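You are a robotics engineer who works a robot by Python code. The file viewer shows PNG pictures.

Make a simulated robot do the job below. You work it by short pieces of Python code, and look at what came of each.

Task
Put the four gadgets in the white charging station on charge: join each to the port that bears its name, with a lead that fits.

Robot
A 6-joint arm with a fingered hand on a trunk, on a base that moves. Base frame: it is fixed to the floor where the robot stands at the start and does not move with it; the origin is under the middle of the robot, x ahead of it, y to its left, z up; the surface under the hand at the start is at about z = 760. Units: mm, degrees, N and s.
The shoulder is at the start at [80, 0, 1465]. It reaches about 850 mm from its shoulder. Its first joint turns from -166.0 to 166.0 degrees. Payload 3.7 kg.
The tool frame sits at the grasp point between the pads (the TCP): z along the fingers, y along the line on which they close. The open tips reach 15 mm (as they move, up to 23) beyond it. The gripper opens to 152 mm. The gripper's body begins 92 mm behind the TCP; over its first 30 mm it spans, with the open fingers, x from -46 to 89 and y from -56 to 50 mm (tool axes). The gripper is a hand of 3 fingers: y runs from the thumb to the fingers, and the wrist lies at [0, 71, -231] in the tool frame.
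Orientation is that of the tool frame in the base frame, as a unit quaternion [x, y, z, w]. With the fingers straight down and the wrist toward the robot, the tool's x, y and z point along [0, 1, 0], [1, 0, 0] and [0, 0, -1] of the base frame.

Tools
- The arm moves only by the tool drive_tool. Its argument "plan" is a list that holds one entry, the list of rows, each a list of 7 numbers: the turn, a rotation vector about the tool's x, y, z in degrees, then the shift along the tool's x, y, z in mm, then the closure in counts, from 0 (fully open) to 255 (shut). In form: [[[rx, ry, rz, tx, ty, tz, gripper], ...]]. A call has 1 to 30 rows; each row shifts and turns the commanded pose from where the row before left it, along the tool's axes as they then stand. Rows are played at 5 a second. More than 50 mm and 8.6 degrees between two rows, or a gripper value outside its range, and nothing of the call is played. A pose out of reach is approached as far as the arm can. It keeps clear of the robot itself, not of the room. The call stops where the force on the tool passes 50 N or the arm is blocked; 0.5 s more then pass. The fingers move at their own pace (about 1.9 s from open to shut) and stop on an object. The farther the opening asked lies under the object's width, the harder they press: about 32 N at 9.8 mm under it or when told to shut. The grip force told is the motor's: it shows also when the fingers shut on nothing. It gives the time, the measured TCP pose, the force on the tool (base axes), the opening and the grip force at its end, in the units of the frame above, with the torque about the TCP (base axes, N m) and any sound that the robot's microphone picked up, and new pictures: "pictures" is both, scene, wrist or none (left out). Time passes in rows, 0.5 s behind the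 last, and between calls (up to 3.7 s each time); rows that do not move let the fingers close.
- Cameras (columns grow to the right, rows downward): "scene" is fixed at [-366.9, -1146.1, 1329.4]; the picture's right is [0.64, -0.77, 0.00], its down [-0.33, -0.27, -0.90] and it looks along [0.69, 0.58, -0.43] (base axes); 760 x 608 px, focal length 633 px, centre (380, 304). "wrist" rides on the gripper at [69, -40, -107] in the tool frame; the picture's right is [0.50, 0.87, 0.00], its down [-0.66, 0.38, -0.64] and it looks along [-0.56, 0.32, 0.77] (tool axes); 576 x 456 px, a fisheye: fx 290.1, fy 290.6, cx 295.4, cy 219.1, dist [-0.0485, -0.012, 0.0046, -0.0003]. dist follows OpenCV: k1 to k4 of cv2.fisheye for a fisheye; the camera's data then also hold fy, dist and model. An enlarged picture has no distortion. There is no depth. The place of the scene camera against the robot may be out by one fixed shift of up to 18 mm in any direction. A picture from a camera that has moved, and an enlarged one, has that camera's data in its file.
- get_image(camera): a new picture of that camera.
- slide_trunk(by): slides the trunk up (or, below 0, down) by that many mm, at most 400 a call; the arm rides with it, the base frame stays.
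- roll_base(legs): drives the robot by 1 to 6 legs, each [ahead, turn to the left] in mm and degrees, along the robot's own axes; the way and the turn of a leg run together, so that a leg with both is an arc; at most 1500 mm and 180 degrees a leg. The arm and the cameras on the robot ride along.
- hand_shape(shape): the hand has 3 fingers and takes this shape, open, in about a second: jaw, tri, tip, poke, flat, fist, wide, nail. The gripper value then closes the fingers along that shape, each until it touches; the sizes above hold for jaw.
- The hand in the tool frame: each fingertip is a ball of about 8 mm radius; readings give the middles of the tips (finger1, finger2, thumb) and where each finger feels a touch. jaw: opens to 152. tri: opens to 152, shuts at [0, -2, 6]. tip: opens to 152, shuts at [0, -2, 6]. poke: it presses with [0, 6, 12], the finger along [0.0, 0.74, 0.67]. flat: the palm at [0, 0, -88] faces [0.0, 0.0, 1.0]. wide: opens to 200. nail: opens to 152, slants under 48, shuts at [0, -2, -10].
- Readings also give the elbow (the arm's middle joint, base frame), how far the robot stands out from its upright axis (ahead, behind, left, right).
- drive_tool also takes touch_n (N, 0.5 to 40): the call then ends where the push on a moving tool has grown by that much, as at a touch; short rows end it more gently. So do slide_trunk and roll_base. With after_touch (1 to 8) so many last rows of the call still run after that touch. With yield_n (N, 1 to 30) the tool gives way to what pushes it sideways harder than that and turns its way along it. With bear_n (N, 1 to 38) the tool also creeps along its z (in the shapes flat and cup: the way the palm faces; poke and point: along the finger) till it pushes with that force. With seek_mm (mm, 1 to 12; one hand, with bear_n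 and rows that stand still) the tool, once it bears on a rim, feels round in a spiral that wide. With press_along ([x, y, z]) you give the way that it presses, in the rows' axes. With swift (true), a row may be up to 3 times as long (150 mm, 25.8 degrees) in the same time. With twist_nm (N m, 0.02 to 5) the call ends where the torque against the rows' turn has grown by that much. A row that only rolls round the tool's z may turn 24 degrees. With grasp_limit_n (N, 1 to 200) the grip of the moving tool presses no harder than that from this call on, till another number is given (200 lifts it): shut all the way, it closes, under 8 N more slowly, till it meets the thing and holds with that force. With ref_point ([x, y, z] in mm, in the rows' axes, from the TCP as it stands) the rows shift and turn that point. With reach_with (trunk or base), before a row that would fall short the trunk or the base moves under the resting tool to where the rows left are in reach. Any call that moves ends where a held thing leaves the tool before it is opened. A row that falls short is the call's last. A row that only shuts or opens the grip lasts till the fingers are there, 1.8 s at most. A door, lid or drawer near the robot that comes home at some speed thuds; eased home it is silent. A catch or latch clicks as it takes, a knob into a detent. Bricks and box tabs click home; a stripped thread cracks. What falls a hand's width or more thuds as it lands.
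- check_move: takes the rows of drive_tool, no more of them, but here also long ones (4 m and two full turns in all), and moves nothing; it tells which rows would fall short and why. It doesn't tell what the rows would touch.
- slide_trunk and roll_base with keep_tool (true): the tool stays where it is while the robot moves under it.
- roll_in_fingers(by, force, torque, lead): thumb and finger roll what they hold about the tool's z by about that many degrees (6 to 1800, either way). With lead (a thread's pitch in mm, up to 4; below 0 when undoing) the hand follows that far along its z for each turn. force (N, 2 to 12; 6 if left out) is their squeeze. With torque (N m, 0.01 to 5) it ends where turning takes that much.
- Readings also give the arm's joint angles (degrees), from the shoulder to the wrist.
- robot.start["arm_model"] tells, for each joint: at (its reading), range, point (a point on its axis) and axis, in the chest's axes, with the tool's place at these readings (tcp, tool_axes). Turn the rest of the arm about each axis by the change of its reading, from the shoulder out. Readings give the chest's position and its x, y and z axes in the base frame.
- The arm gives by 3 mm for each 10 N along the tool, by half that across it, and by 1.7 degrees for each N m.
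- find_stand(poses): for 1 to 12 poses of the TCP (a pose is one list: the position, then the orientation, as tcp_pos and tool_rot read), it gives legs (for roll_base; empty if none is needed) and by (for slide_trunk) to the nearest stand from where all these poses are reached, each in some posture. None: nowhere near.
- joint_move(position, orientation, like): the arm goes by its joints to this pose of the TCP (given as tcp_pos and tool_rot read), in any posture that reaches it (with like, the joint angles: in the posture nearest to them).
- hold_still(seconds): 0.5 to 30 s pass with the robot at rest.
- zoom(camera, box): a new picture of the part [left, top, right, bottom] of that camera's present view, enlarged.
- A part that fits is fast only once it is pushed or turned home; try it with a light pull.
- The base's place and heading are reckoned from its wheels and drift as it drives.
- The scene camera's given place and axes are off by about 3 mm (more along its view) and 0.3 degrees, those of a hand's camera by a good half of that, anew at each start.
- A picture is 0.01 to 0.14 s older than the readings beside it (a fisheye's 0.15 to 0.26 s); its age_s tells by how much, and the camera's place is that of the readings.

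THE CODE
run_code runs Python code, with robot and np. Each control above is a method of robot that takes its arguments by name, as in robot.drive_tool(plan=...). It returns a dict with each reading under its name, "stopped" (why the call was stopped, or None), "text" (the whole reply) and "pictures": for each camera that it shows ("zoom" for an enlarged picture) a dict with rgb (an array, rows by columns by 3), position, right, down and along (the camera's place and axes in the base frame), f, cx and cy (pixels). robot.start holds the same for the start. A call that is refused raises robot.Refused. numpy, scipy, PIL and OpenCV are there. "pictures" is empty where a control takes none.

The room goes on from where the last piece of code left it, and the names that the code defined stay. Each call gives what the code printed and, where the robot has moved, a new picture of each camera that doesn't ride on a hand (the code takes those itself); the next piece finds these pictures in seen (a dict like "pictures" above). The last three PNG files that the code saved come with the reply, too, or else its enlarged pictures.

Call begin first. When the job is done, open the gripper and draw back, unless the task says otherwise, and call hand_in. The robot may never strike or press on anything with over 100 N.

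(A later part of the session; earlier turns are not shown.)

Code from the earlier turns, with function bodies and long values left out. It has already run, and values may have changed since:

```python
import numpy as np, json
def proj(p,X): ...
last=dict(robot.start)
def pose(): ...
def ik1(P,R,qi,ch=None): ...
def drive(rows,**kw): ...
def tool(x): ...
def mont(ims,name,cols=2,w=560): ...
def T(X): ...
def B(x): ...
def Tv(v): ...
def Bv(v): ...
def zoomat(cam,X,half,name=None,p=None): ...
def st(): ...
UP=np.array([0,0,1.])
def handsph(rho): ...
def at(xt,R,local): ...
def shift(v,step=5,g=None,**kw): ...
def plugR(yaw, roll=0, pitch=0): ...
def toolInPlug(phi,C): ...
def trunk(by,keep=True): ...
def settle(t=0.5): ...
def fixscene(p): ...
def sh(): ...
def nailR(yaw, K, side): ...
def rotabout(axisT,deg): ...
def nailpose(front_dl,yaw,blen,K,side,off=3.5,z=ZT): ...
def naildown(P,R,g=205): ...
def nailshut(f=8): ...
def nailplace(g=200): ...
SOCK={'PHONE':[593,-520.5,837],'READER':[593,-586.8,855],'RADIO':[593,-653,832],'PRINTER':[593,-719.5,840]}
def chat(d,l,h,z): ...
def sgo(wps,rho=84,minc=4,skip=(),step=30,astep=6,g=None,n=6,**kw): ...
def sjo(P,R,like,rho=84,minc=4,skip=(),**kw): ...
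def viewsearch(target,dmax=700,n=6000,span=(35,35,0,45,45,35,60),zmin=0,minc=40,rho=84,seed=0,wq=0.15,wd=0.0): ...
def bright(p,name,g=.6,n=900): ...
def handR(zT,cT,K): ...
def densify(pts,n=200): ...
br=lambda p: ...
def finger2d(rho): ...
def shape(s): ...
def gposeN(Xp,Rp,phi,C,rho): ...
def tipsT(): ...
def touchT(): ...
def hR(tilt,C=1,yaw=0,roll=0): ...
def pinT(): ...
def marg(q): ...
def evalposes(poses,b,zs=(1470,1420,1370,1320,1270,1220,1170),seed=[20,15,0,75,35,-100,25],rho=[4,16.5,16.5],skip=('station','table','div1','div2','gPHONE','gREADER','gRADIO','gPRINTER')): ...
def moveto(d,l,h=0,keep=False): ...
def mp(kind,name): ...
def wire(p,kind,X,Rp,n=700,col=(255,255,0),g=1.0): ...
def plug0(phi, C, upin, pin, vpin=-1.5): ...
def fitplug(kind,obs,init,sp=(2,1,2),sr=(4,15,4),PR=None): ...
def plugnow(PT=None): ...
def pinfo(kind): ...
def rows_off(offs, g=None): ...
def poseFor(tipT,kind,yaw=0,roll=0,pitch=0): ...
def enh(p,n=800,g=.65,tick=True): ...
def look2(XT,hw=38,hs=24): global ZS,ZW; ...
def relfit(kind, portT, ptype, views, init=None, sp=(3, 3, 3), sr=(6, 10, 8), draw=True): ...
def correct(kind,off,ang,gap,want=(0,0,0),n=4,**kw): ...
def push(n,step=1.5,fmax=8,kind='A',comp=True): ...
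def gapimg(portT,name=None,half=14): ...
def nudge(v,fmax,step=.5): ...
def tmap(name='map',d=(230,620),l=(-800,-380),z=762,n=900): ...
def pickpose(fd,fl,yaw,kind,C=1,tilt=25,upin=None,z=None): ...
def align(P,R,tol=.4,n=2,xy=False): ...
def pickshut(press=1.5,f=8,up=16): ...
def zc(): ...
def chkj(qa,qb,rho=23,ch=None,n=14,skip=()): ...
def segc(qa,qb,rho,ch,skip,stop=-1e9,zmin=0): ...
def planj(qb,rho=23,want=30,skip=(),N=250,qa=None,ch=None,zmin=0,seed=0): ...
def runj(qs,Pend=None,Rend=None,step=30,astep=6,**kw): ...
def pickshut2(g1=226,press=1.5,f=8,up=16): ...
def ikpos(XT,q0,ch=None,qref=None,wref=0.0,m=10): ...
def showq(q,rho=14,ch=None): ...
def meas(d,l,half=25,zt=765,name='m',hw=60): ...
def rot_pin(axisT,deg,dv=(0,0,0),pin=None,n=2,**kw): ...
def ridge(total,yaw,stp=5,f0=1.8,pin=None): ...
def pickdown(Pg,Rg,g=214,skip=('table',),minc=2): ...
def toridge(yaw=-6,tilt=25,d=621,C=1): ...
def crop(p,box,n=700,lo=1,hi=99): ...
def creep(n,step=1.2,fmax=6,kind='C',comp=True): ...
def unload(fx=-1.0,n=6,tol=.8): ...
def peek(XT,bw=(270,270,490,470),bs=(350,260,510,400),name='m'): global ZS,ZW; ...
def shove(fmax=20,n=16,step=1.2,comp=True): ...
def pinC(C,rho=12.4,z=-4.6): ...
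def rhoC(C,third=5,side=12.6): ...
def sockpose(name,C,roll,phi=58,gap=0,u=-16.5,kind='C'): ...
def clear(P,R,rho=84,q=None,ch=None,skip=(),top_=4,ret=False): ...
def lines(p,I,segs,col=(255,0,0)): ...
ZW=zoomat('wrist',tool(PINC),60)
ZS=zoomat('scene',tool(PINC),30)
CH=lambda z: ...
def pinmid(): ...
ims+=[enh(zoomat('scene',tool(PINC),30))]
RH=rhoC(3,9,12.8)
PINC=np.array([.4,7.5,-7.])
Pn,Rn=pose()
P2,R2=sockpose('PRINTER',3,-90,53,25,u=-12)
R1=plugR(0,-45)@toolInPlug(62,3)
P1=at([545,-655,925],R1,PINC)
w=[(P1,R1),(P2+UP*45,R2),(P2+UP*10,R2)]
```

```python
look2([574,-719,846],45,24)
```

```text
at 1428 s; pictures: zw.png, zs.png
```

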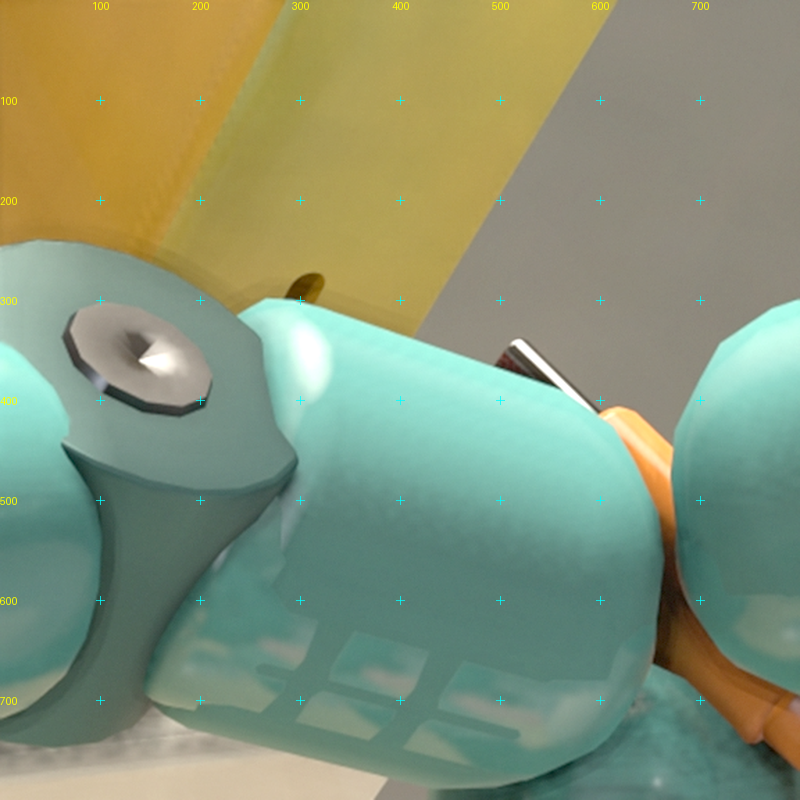

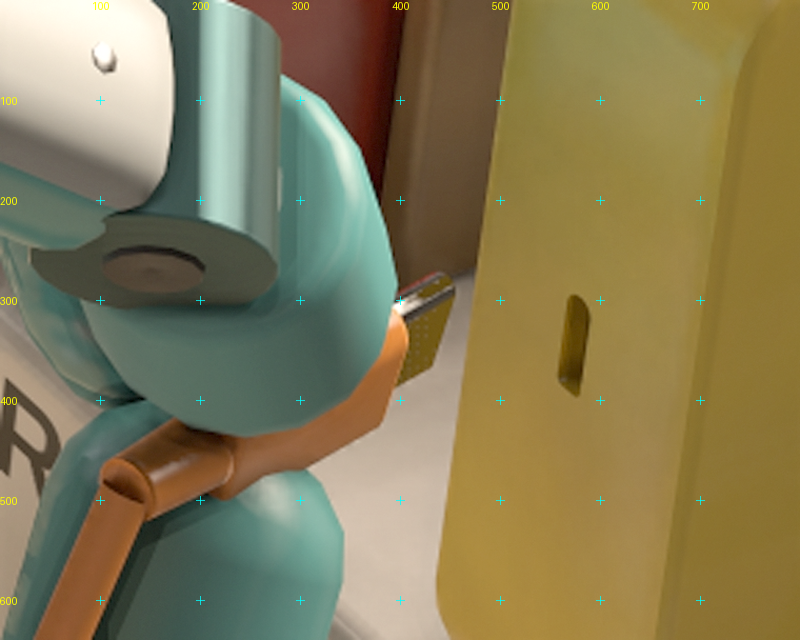

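```python
PLG=plug0(47,3,-10.5,PINC,.5)
ZW2=zoomat('wrist',tool(PINC),60);enh(ZW2).save('zw.png')
views=[(ZS,{'tc':(578,295),'bc':(570,395)},{'tip_tr':(440,270),'tip_br':(458,286),'tip_bl':(431,370),'L_bl':(398,385),'bf_bl':(381,428),'M_bl':(240,492),'relief':(125,482)}),
       (ZW,{'tc':(317,274)},{'tip_br':(524,337),'tip_tr':(508,342),'L_br':(600,404)})]
PLG,off,ang=relfit('C',SOCK['PRINTER'],'gC',views,sp=(3,3,3),sr=(10,12,10))
```

```text
tip-port [-15.28  -0.9    8.63] yaw,pitch,roll [  8.45  -2.21 -80.83] maxres 3.6 camoff [array([2.96, 0.73, 1.07]), array([3.77, 2.88, 0.53])]
at 1428 s; pictures: zw.png, m.png
```

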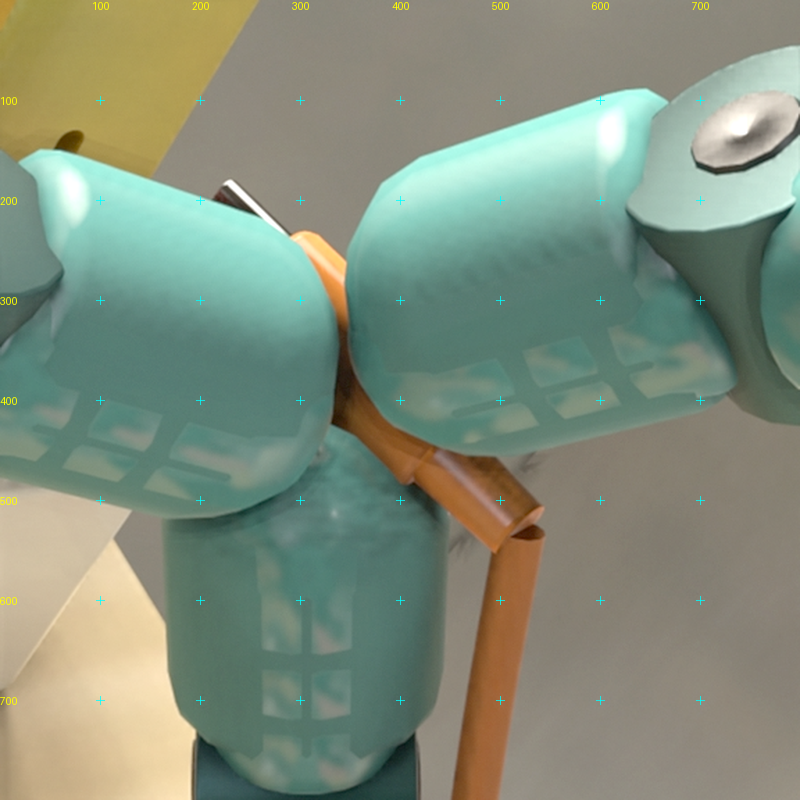

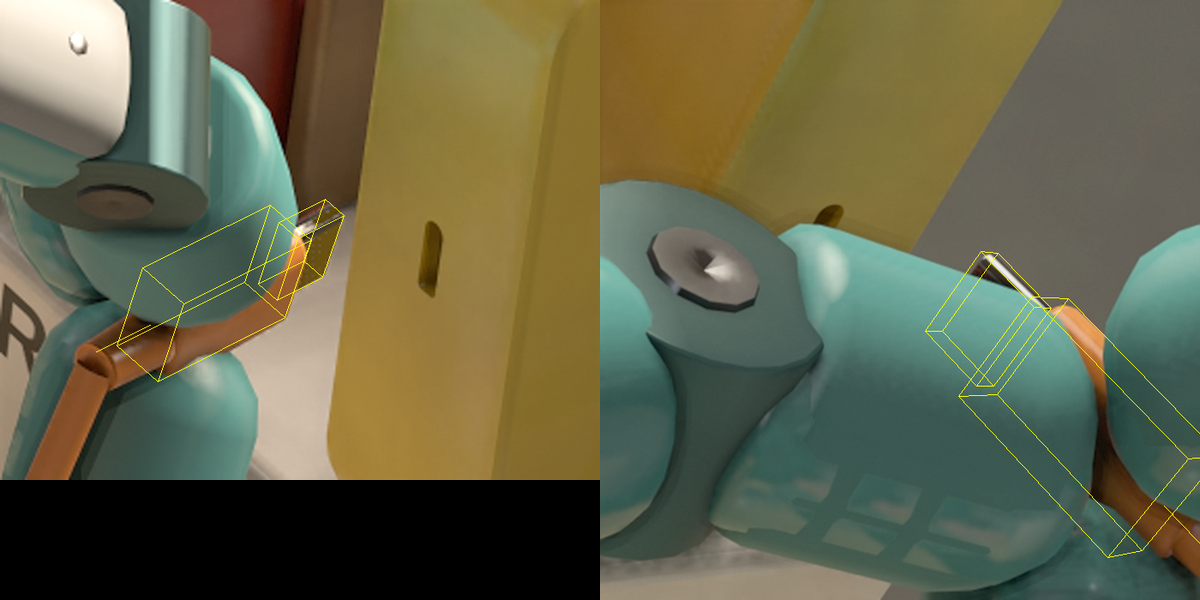

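```python
P,R=pose();X,Rp=plugnow();Xt=X-Bv([3.3,1.5,.8]);PLt=(R.T@(Xt-P),PLG[1])
print('pinch in plug',Rp.T@(tool(PINC)-Xt),'tips in plug',[(Rp.T@(tool(t)-Xt)).round(1) for t in last['fingertips']])
def handfor(PL,tipT,want,kind='C'):
    Rp_=plugR(want[0],want[2],want[1]);R_=Rp_@PL[1].T;X_=B(tipT)-Rp_@mp(kind,'tip');return X_-R_@PL[0],R_
for yw in (0,4,8):
  for gap in (0,-3,-6.6):
    P_,R_=handfor(PLt,np.array(SOCK['PRINTER'])-[gap,0,0],(yw,0,-90));q,e=ik1(P_,R_,np.array(last['joint angles']))
    print(yw,gap,q.round(0),round(e,1),clear(P_,R_,RH,q))
S_,N=handsph(RH)
for s,n in zip(S_,N):
    if n[:2]=='f3': print(n,T(P_+R_@s[:3]),s[3])
```

```text
pinch in plug [-18.02  -3.01   3.17] tips in plug [array([-19.2, -13.1,   7. ]), array([-20. ,   8. ,   3.9]), array([-11. ,  -0.6,  18.6])]
0 0 [ 35.  -5.   0.  69. 131. -40. -56.] 0.0 [(-4.2, 'gRADIO', 'f3.1.0.3'), (0.3, 'handset', 'palm'), (6.4, 'gPRINTER', 'f3.0.0.0'), (7.6, 'table', 'fore')]
0 -3 [ 34.  -5.   0.  69. 132. -40. -57.] 0.0 [(-6.9, 'gRADIO', 'f3.1.0.3'), (1.5, 'handset', 'palm'), (3.6, 'gPRINTER', 'f3.0.0.0'), (7.6, 'table', 'fore')]
0 -6.6 [ 34.  -4.   0.  69. 132. -40. -57.] 0.0 [(-10.3, 'gRADIO', 'f3.1.0.7'), (0.5, 'gPRINTER', 'f3.0.0.0'), (2.3, 'handset', 'palm'), (7.6, 'table', 'fore')]
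4 0 [ 39.  -4.   0.  69. 123. -46. -50.] 0.0 [(-3.1, 'handset', 'palm'), (-0.6, 'gRADIO', 'f3.1.0.3'), (7.1, 'gPRINTER', 'f3.0.0.0'), (7.6, 'table', 'fore')]
4 -3 [ 38.  -4.   0.  68. 123. -46. -50.] 0.0 [(-3.5, 'gRADIO', 'f3.1.0.3'), (-2.5, 'handset', 'palm'), (4.3, 'gPRINTER', 'f3.0.0.0'), (7.6, 'table', 'fore')]
4 -6.6 [ 38.  -4.   0.  68. 124. -46. -50.] 0.0 [(-6.7, 'gRADIO', 'f3.1.0.3'), (-1.6, 'handset', 'palm'), (0.9, 'gPRINTER', 'f3.0.0.0'), (7.6, 'table', 'fore')]
8 0 [ 43.  -3.   0.  68. 116. -53. -45.] 0.0 [(-3.4, 'handset', 'palm'), (2.9, 'gRADIO', 'f3.1.0.3'), (7.6, 'table', 'fore'), (7.9, 'gPRINTER', 'f3.0.0.0')]
8 -3 [ 43.  -3.   0.  67. 117. -52. -45.] 0.0 [(-3.4, 'handset', 'palm'), (0.1, 'gRADIO', 'f3.1.0.3'), (5.0, 'gPRINTER', 'f3.0.0.0'), (7.6, 'table', 'fore')]
8 -6.6 [ 42.  -3.   0.  67. 117. -52. -46.] 0.0 [(-3.4, 'handset', 'palm'), (-3.2, 'gRADIO', 'f3.1.0.3'), (1.5, 'gPRINTER', 'f3.0.0.0'), (7.6, 'table', 'fore')]
f3.0.0.0 [ 582.47 -705.04  840.83] 8.5
f3.0.0.3 [ 584.24 -697.87  839.83] 9.333333333333334
f3.0.0.7 [ 586.01 -690.71  838.84] 10.166666666666666
f3.0.1.0 [ 587.78 -683.54  837.84] 11.0
f3.1.0.0 [ 587.78 -683.54  837.84] 11.0
f3.1.0.3 [ 584.82 -670.73  835.67] 11.333333333333334
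f3.1.0.7 [ 581.87 -657.92  833.49] 11.666666666666666
f3.1.1.0 [ 578.91 -645.1   831.31] 12.0
f3.2.0.0 [ 578.91 -645.1   831.31] 12.0
f3.2.0.3 [ 564.75 -640.68  829.7 ] 12.0
f3.2.0.7 [ 550.59 -636.25  828.09] 12.0
f3.2.1.0 [ 536.43 -631.83  826.48] 12.0
at 1428 s; pictures: none, as the robot has not moved
```

```python
for w_ in ((6,-2,-89),(6,-3.5,-88)):
  for gap in (5,0,-1.5):
    P_,R_=handfor(PLt,np.array(SOCK['PRINTER'])-[gap,0,0],w_);q,e=ik1(P_,R_,np.array(last['joint angles']))
    print(w_,gap,q.round(0),round(e,1),clear(P_,R_,RH,q))
```

```text
(6, -2, -89) 5 [ 42.  -6.   0.  73. 115. -48. -41.] 0.0 [(1.1, 'handset', 'palm'), (6.1, 'gRADIO', 'f3.1.0.3'), (12.1, 'gPRINTER', 'f3.0.0.3'), (17.6, 'table', 'fore')]
(6, -2, -89) 0 [ 41.  -5.   0.  72. 115. -47. -42.] 0.0 [(1.1, 'handset', 'palm'), (1.3, 'gRADIO', 'f3.1.0.3'), (7.5, 'gPRINTER', 'f3.0.0.0'), (17.6, 'table', 'fore')]
(6, -2, -89) -1.5 [ 41.  -5.   0.  72. 115. -47. -42.] 0.0 [(-0.2, 'gRADIO', 'f3.1.0.3'), (1.1, 'handset', 'palm'), (6.0, 'gPRINTER', 'f3.0.0.0'), (17.6, 'table', 'fore')]
(6, -3.5, -88) 5 [ 42.  -7.   0.  76. 111. -46. -37.] 0.0 [(4.7, 'handset', 'palm'), (6.2, 'gRADIO', 'f3.1.0.3'), (12.0, 'gPRINTER', 'f3.0.0.3'), (22.2, 'table', 'palm')]
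(6, -3.5, -88) 0 [ 41.  -6.   0.  75. 112. -45. -37.] 0.0 [(1.3, 'gRADIO', 'f3.1.0.3'), (4.7, 'handset', 'palm'), (7.4, 'gPRINTER', 'f3.0.0.0'), (22.2, 'table', 'palm')]
(6, -3.5, -88) -1.5 [ 41.  -6.   0.  75. 112. -45. -37.] 0.0 [(-0.2, 'gRADIO', 'f3.1.0.3'), (4.7, 'handset', 'palm'), (5.9, 'gPRINTER', 'f3.0.0.0'), (22.2, 'table', 'palm')]
at 1428 s; pictures: none, as the robot has not moved
```

```python
correct('C',off,ang,5,want=(6,-2.5,-88.5),n=8,touch_n=2.5);settle();sh();st()
look2([584,-719,841],45,20)
```

```text
T [ 569.82 -718.23  841.6 ] F [-0.22  0.09 -0.16] w 4.8 gf 5.8 tips [[11.0, 6.5, -9.1], [-10.3, 7.5, -10.5], [0.2, -8.5, -13.2]] touch [[5.0, 7.8, -4.8], [-3.7, 6.7, -7.1], None]
T [ 569.82 -718.23  841.6 ] zdir [ 0.77 -0.63  0.09] ydir [-0.63 -0.77  0.1 ] F [-0.22  0.01 -0.7 ] w 4.8 gf 5.8 q [42.5, -6.1, 0.0, 73.5, 112.9, -47.5, -39.5]
at 1430 s; pictures: scene, zw.png, zs.png
```

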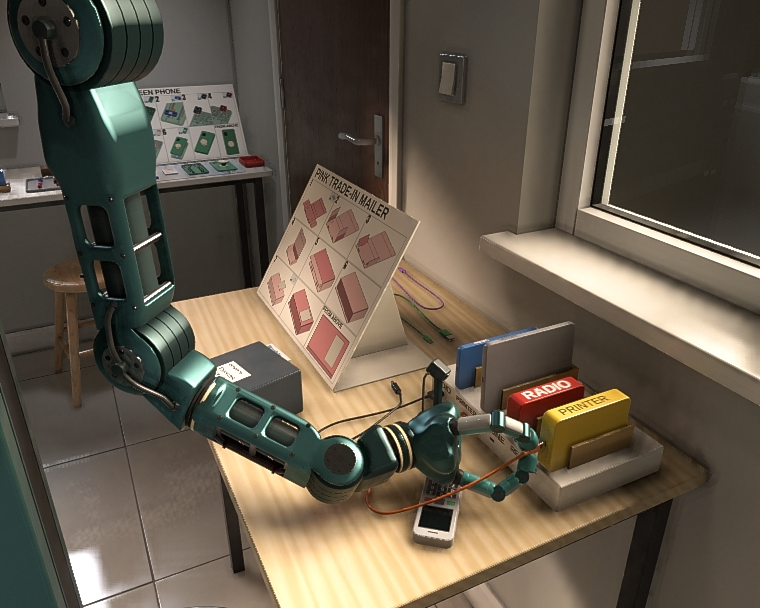

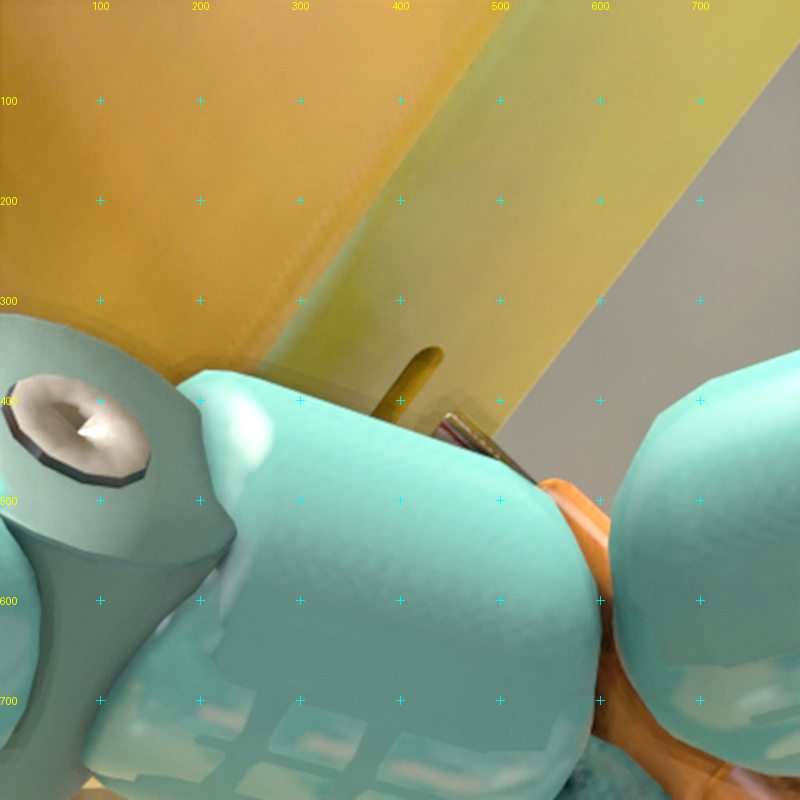

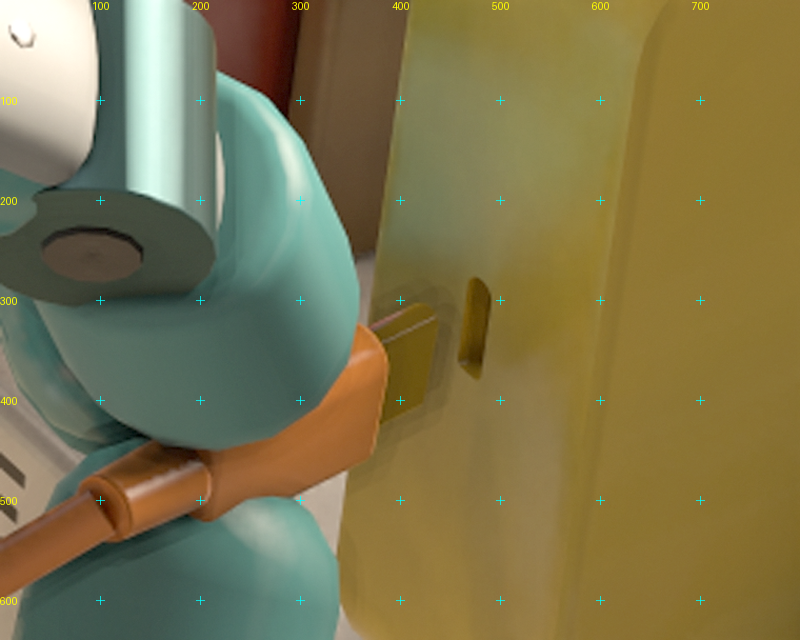

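```python
crop(ZS,(340,250,520,440),800).save('zs.png');crop(ZW,(350,320,600,530),800).save('zw.png')
```

```text
at 1430 s; pictures: zs.png, zw.png
```

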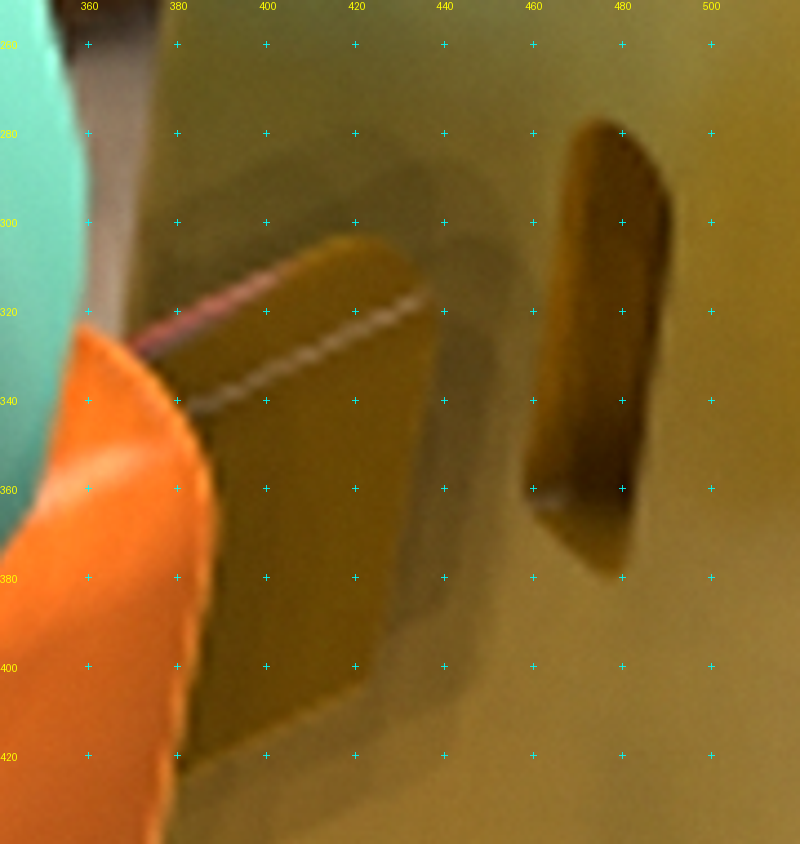

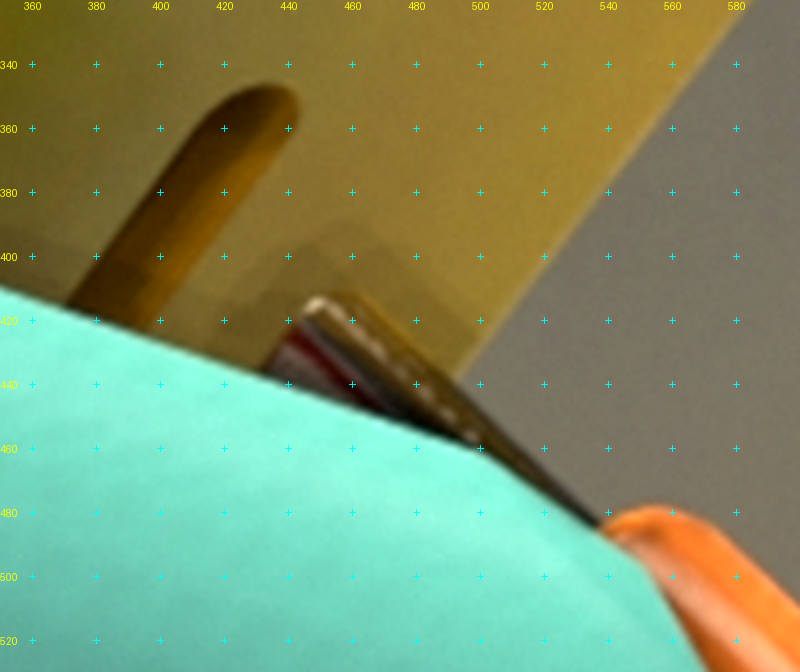

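```python
views=[(ZS,{'tl':(469,272),'tr':(493,292),'br':(480,384),'bl':(457,363)},{'tip_tr':(417,299),'tip_br':(441,317),'tip_bl':(422,407),'L_bl':(381,427),'bf_bl':(374,457),'M_bl':(230,513),'relief':(108,505)}),
       (ZW,{'tl':(426,340),'tr':(452,348)},{'tip_tr':(449,408),'tip_br':(470,414),'L_br':(540,478)})]
PLG,off,ang=relfit('C',SOCK['PRINTER'],'gC',views,sp=(3,3,3),sr=(6,6,6))
```

```text
tip-port [-4.52  0.66 -1.17] yaw,pitch,roll [  6.63  -2.77 -87.77] maxres 3.1 camoff [array([ 1.85, -0.38,  2.05]), array([ 5.59,  2.6 , -0.05])]
at 1430 s; pictures: m.png
```

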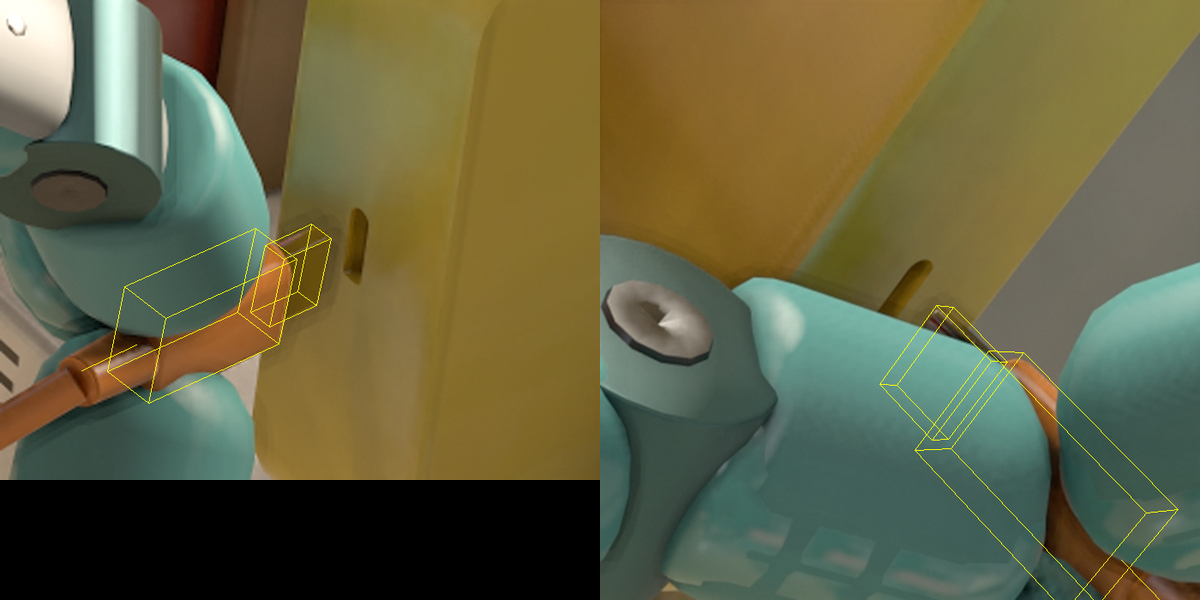

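```python
correct('C',off,ang,1.5,want=(5.5,-2,-89.5),n=5,touch_n=2);settle();sh()
ZW=zoomat('wrist',B([584,-719,841]),45);ZS=zoomat('scene',B([584,-719,841]),20)
crop(ZS,(360,240,530,420),800).save('zs.png');crop(ZW,(350,300,560,490),800).save('zw.png');pinfo('C')
```

```text
T [ 572.04 -719.76  843.  ] F [-0.26  0.5   0.23] w 4.8 gf 5.6 tips [[11.0, 6.5, -9.1], [-10.3, 7.5, -10.5], [0.2, -8.5, -13.2]] touch [[5.0, 7.8, -4.0], [-4.2, 7.0, -7.0], None]
tip [ 590.72 -720.8   840.52] yaw,pitch,roll [  5.49  -2.15 -89.66]
at 1432 s; pictures: scene, zs.png, zw.png
```

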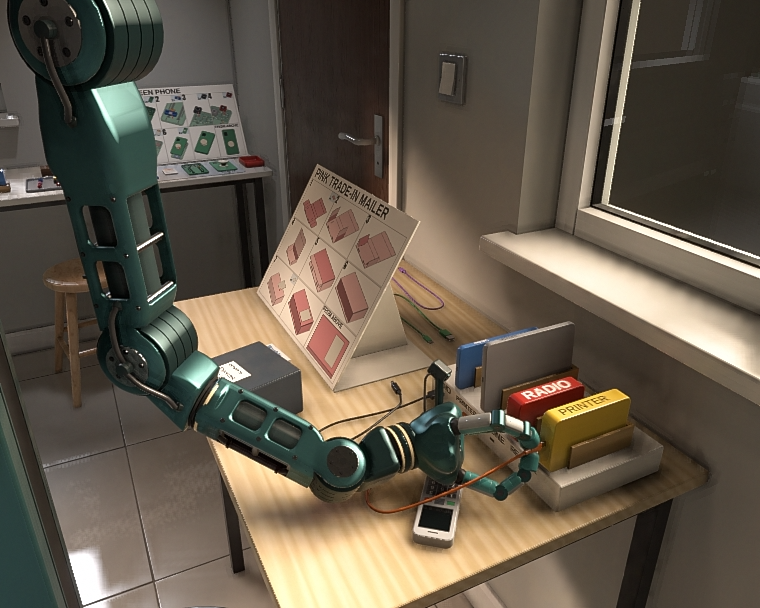

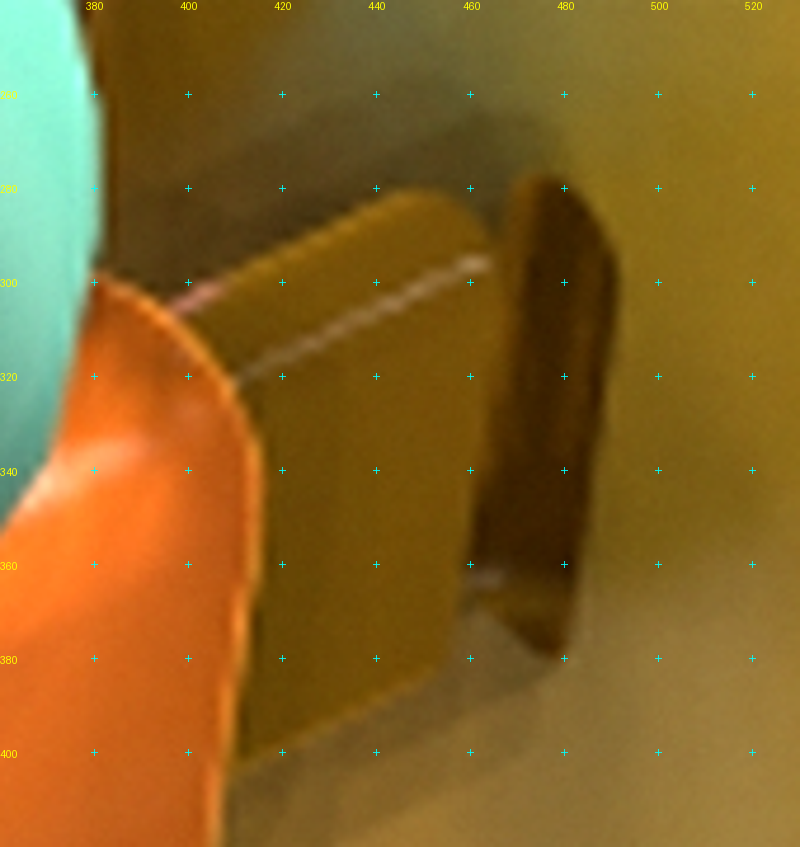

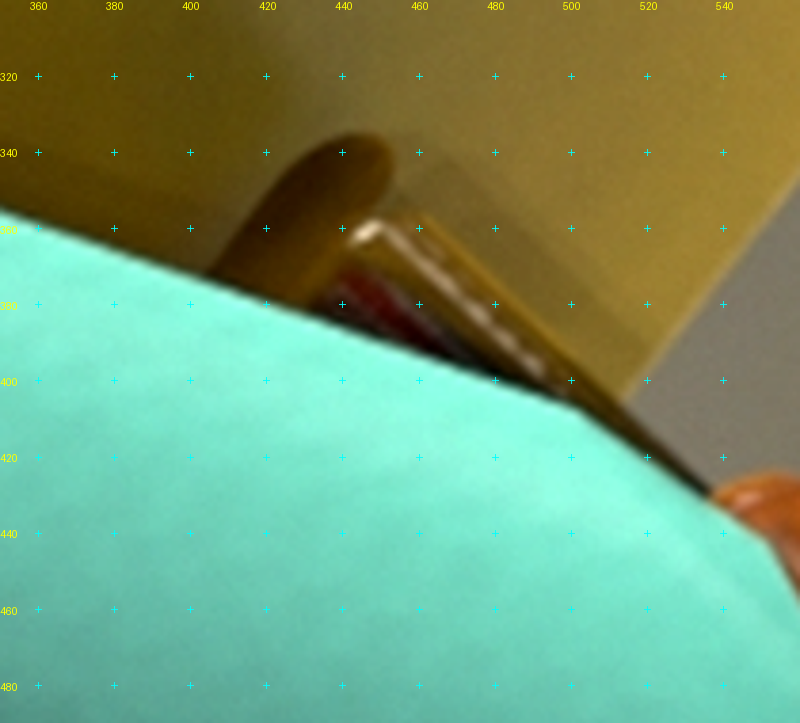

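```python
views=[(ZS,{'tl':(469,272),'tr':(493,292),'br':(480,384),'bl':(457,363)},{'tip_tr':(445,276),'tip_br':(469,294),'tip_bl':(453,386),'L_bl':(410,405)}),
       (ZW,{'tl':(436,329),'tr':(462,337)},{'tip_tr':(449,353),'tip_br':(470,359),'L_br':(540,423)})]
PLG,off,ang=relfit('C',SOCK['PRINTER'],'gC',views,sp=(3,3,3),sr=(3,3,3),draw=False)
for v in ([1,0,0],[0,1,0],[0,0,1]):
    print(v,[((proj(p,B(np.array(SOCK['PRINTER'])+v))-proj(p,B(SOCK['PRINTER'])))*800/p['rgb'].shape[1]).round(1) for p in (ZS,ZW)])
```

```text
tip-port [-2.01  0.55  0.  ] yaw,pitch,roll [  5.88  -2.79 -89.48] maxres 1.8 camoff [array([ 1.86, -0.37,  2.04]), array([ 5.55,  3.11, -0.5 ])]
[1, 0, 0] [array([10.6, -3.9]), array([ -9. , -11.1])]
[0, 1, 0] [array([-9.2, -7.6]), array([-10.7,  -1.9])]
[0, 0, 1] [array([  1.5, -11.1]), array([  9.3, -12.6])]
at 1432 s; pictures: none, as the robot has not moved
```

```python
nudge([.6,-.5,0],3);pinfo('C')
creep(4,step=.9,fmax=3.5)
ZW=zoomat('wrist',B([584,-719,841]),45);ZS=zoomat('scene',B([584,-719,841]),20)
mont([crop(ZS,(360,240,530,420),800),crop(ZW,(350,270,560,460),800)],'m',w=700)
```

```text
[ 573.98 -719.22  841.8 ] F [-0.53  0.04 -0.21] w 4.8 gf 6.4 [array([ 565.21, -721.67,  847.71]), array([ 564.41, -720.58,  837.06]), None] None [] []
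tip [ 592.93 -718.43  838.78] yaw,pitch,roll [  5.83  -2.87 -89.47]
[ 592.82 -719.15  838.04] F [-1.08  0.24  0.35] w 4.8 gf 5.7 [[5.1, 7.5, -4.9], [-3.9, 7.4, -6.5], None] None
[ 593.22 -718.08  839.98] F [-2.21 -0.23  0.09] w 4.8 gf 6.0 [[4.6, 8.4, -4.6], [-4.0, 7.7, -6.3], [-0.2, -51.4, -26.4]] None
[ 593.22 -718.08  839.98] F [-2.04 -0.67  0.06] w 4.8 gf 6.1 [[4.4, 7.6, -4.9], [-3.8, 7.0, -7.9], [0.8, -50.2, -26.1]] None
STOP: stopped in row 3: the force on the tool changed by as much as was asked; the commanded pose now lies on the row's line, as far along as the tool got []
[ 593.58 -717.88  839.75] F [-1.58 -0.18  0.17] w 4.8 gf 6.4 [[5.1, 8.0, -4.6], [-4.6, 6.9, -6.9], [0.7, -51.4, -25.5]] None
at 1439 s; pictures: scene, m.png
```

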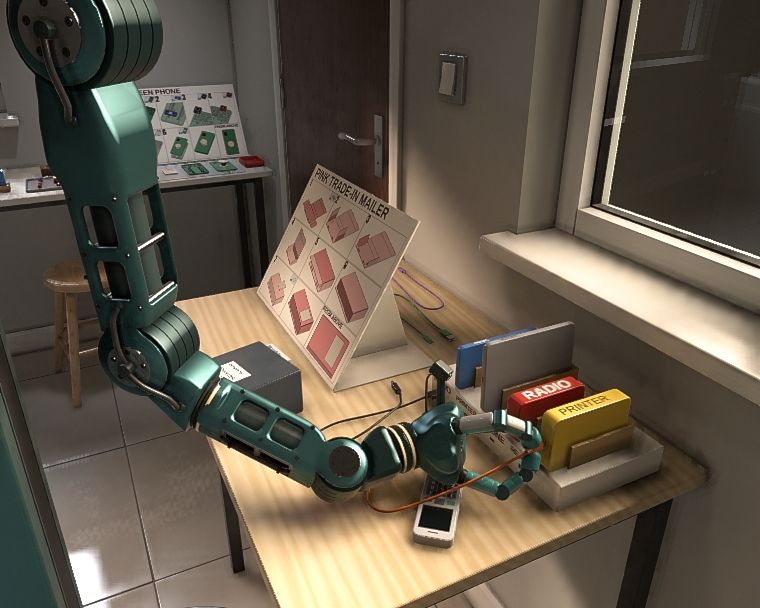

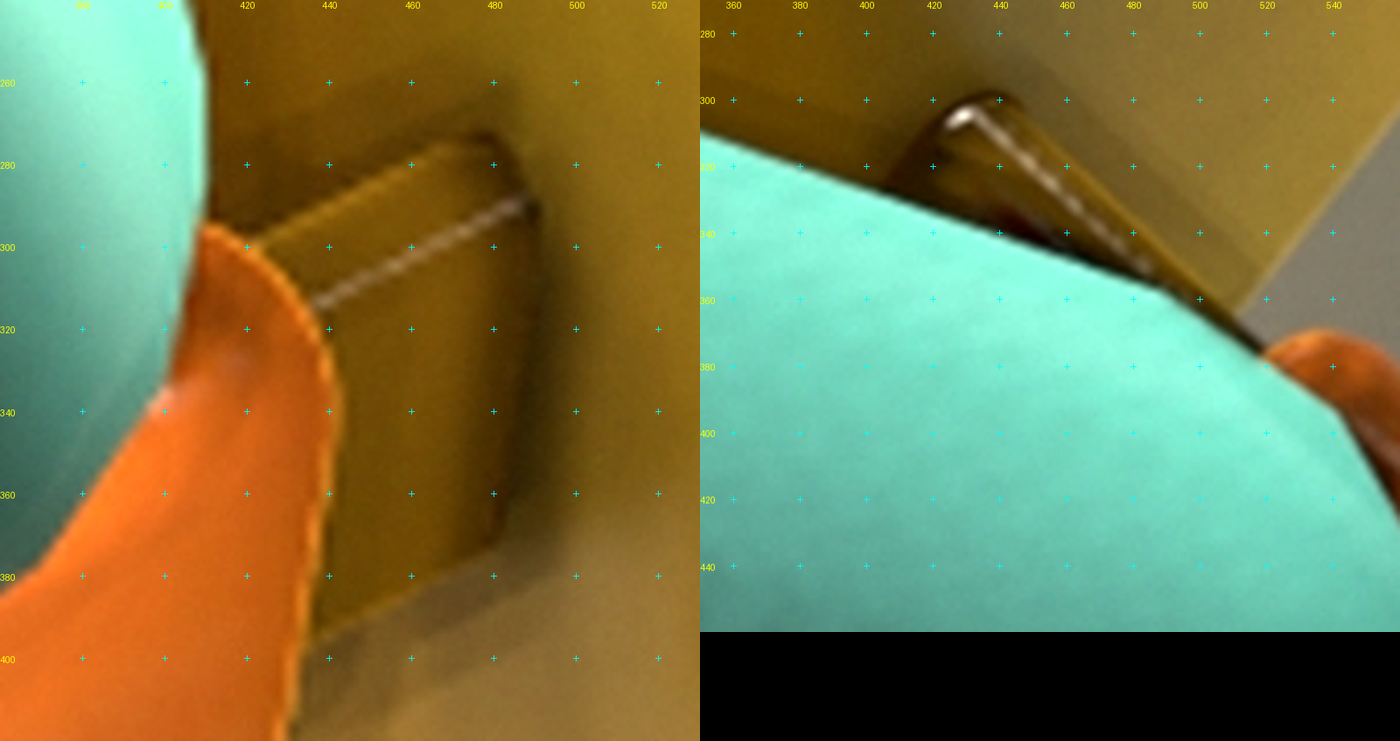

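```python
def tipT():
    X,Rp=plugnow();return X+Rp@mp('C','tip')
def tiplocal():
    return PLG[0]+PLG[1]@mp('C','tip')
def see():
    global ZW,ZS
    ZW=zoomat('wrist',B([584,-719,841]),45);ZS=zoomat('scene',B([584,-719,841]),20)
    return [crop(ZS,(340,230,540,430),700),crop(ZW,(340,220,580,460),700)]
TL=tiplocal()-PLG[1]@np.array([3.3,0,0])
rot_pin([0,0,1],4,[0,0,-.2],TL,n=4);settle();sh();pinfo('C')
ims=see()
creep(2,step=.9,fmax=3.5)
mont(ims+see(),'m',w=650)
```

```text
T [ 575.61 -719.92  842.8 ] F [-0.92 -0.24  0.17] w 4.8 gf 6.1 tips [[11.0, 6.5, -9.1], [-10.3, 7.5, -10.5], [0.2, -8.5, -13.2]] touch [[5.3, 8.1, -4.6], [-4.0, 6.6, -6.2], None]
tip [ 594.47 -717.83  839.82] yaw,pitch,roll [  9.75  -2.74 -89.34]
[ 594.71 -718.37  839.72] F [-1.49 -0.43  0.2 ] w 4.8 gf 5.5 [[4.9, 8.7, -5.7], [-4.3, 6.4, -5.8], None] None
[ 594.85 -718.23  839.72] F [-2.99 -1.4   0.33] w 4.8 gf 5.9 [[4.5, 7.9, -4.9], [-3.5, 6.8, -6.2], None] None
at 1443 s; pictures: scene, m.png
```

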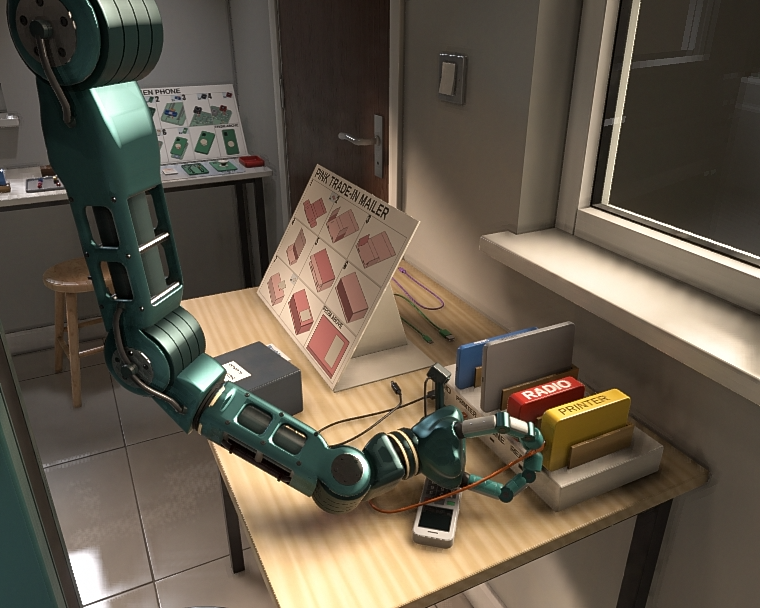

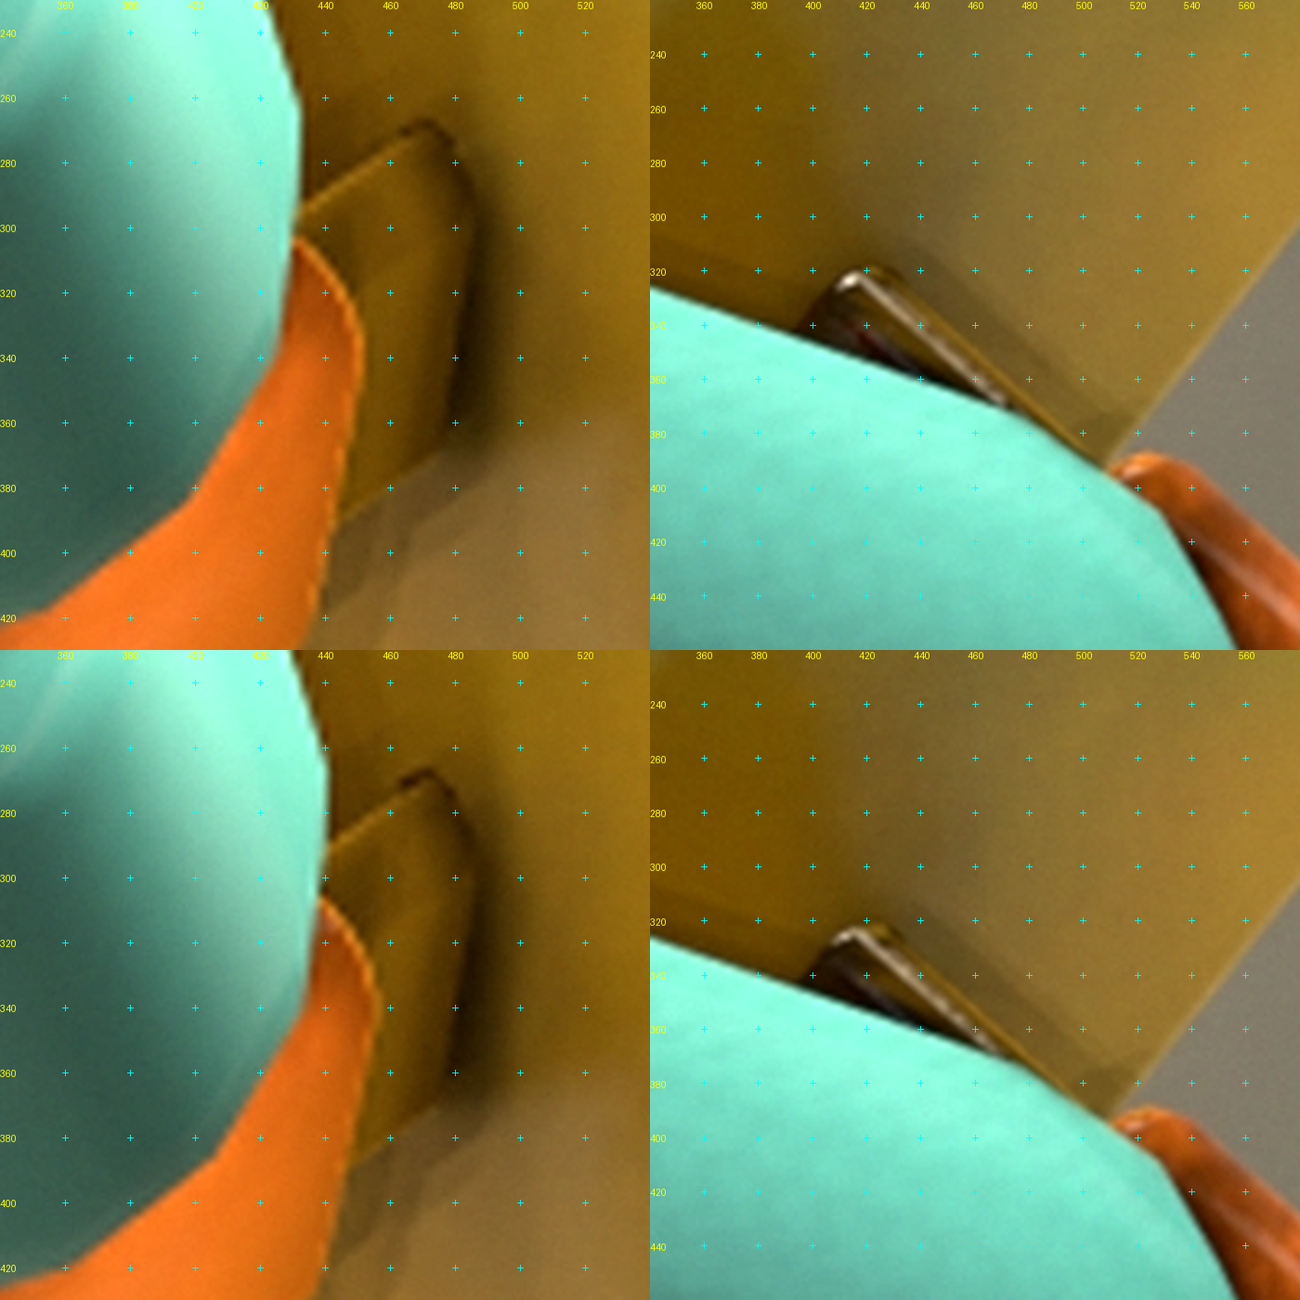

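```python
enh(ZS).save('zs.png');enh(ZW).save('zw.png');enh(zoomat('scene',B([620,-690,840]),70)).save('m.png')
```

```text
at 1443 s; pictures: zs.png, zw.png, m.png
```

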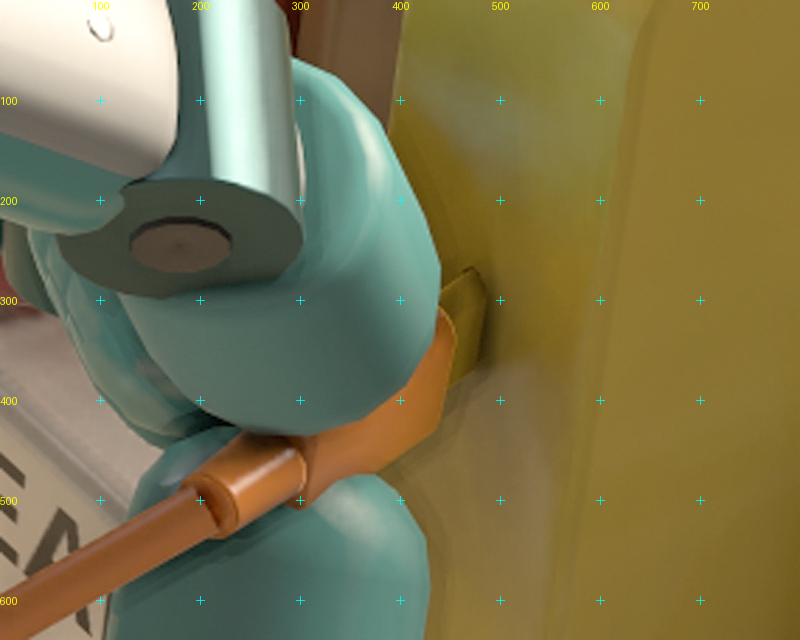

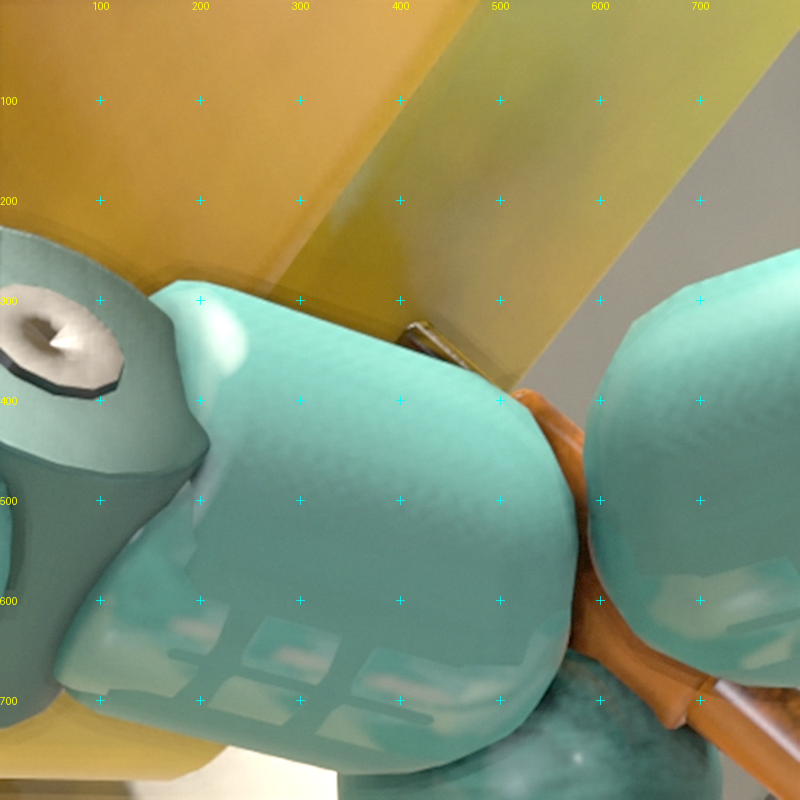

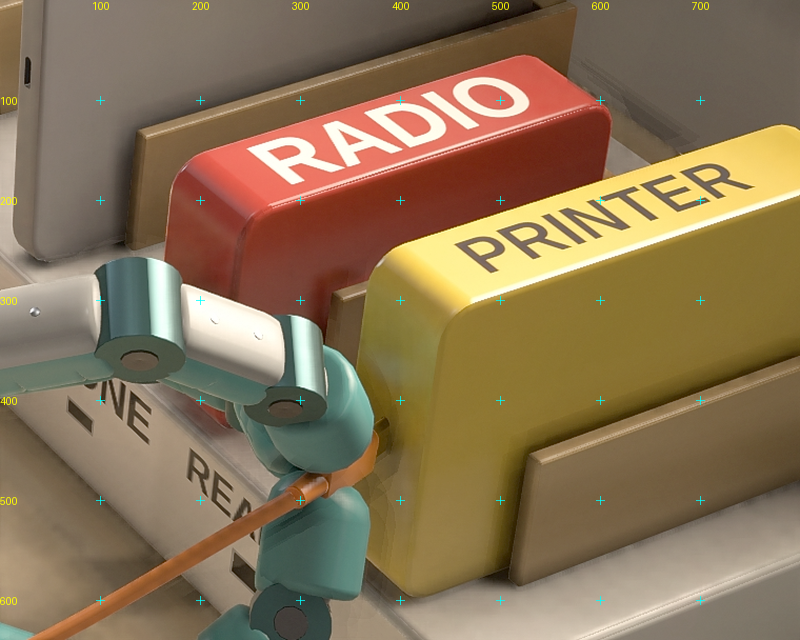

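```python
ims=[]
for i in range(4):
    F=Tv(last['mean force']);dd=np.clip((F[0]+3.5)*.35,-.6,.6)+.15
    nudge([dd,1.3,np.clip(F[2]*.2,-.3,.3)*(abs(F[2])>.8)],6)
    if i%2: ims+=see()
mont(ims,'m',w=650)
```

```text
[ 576.72 -719.21  842.1 ] F [-4.08 -1.97  0.12] w 4.8 gf 6.4 [array([ 567.42, -722.36,  847.07]), array([ 567.51, -721.49,  838.41]), None] None [] []
[ 575.25 -717.89  840.5 ] F [-2.56 -2.04  0.04] w 4.8 gf 6.3 [array([ 566.23, -720.98,  845.57]), array([ 565.72, -720.88,  837.22]), None] None [] []
[ 575.44 -716.82  840.8 ] F [-4.97 -2.62 -0.29] w 4.8 gf 6.2 [array([ 565.52, -719.15,  846.25]), array([ 566.15, -719.52,  835.28]), None] None [] []
[ 576.26 -715.47  840.6 ] F [-2.58 -2.08 -0.51] w 4.8 gf 5.4 [array([ 567.24, -718.05,  845.99]), array([ 567.62, -718.61,  835.76]), None] None [] []
at 1449 s; pictures: scene, m.png
```

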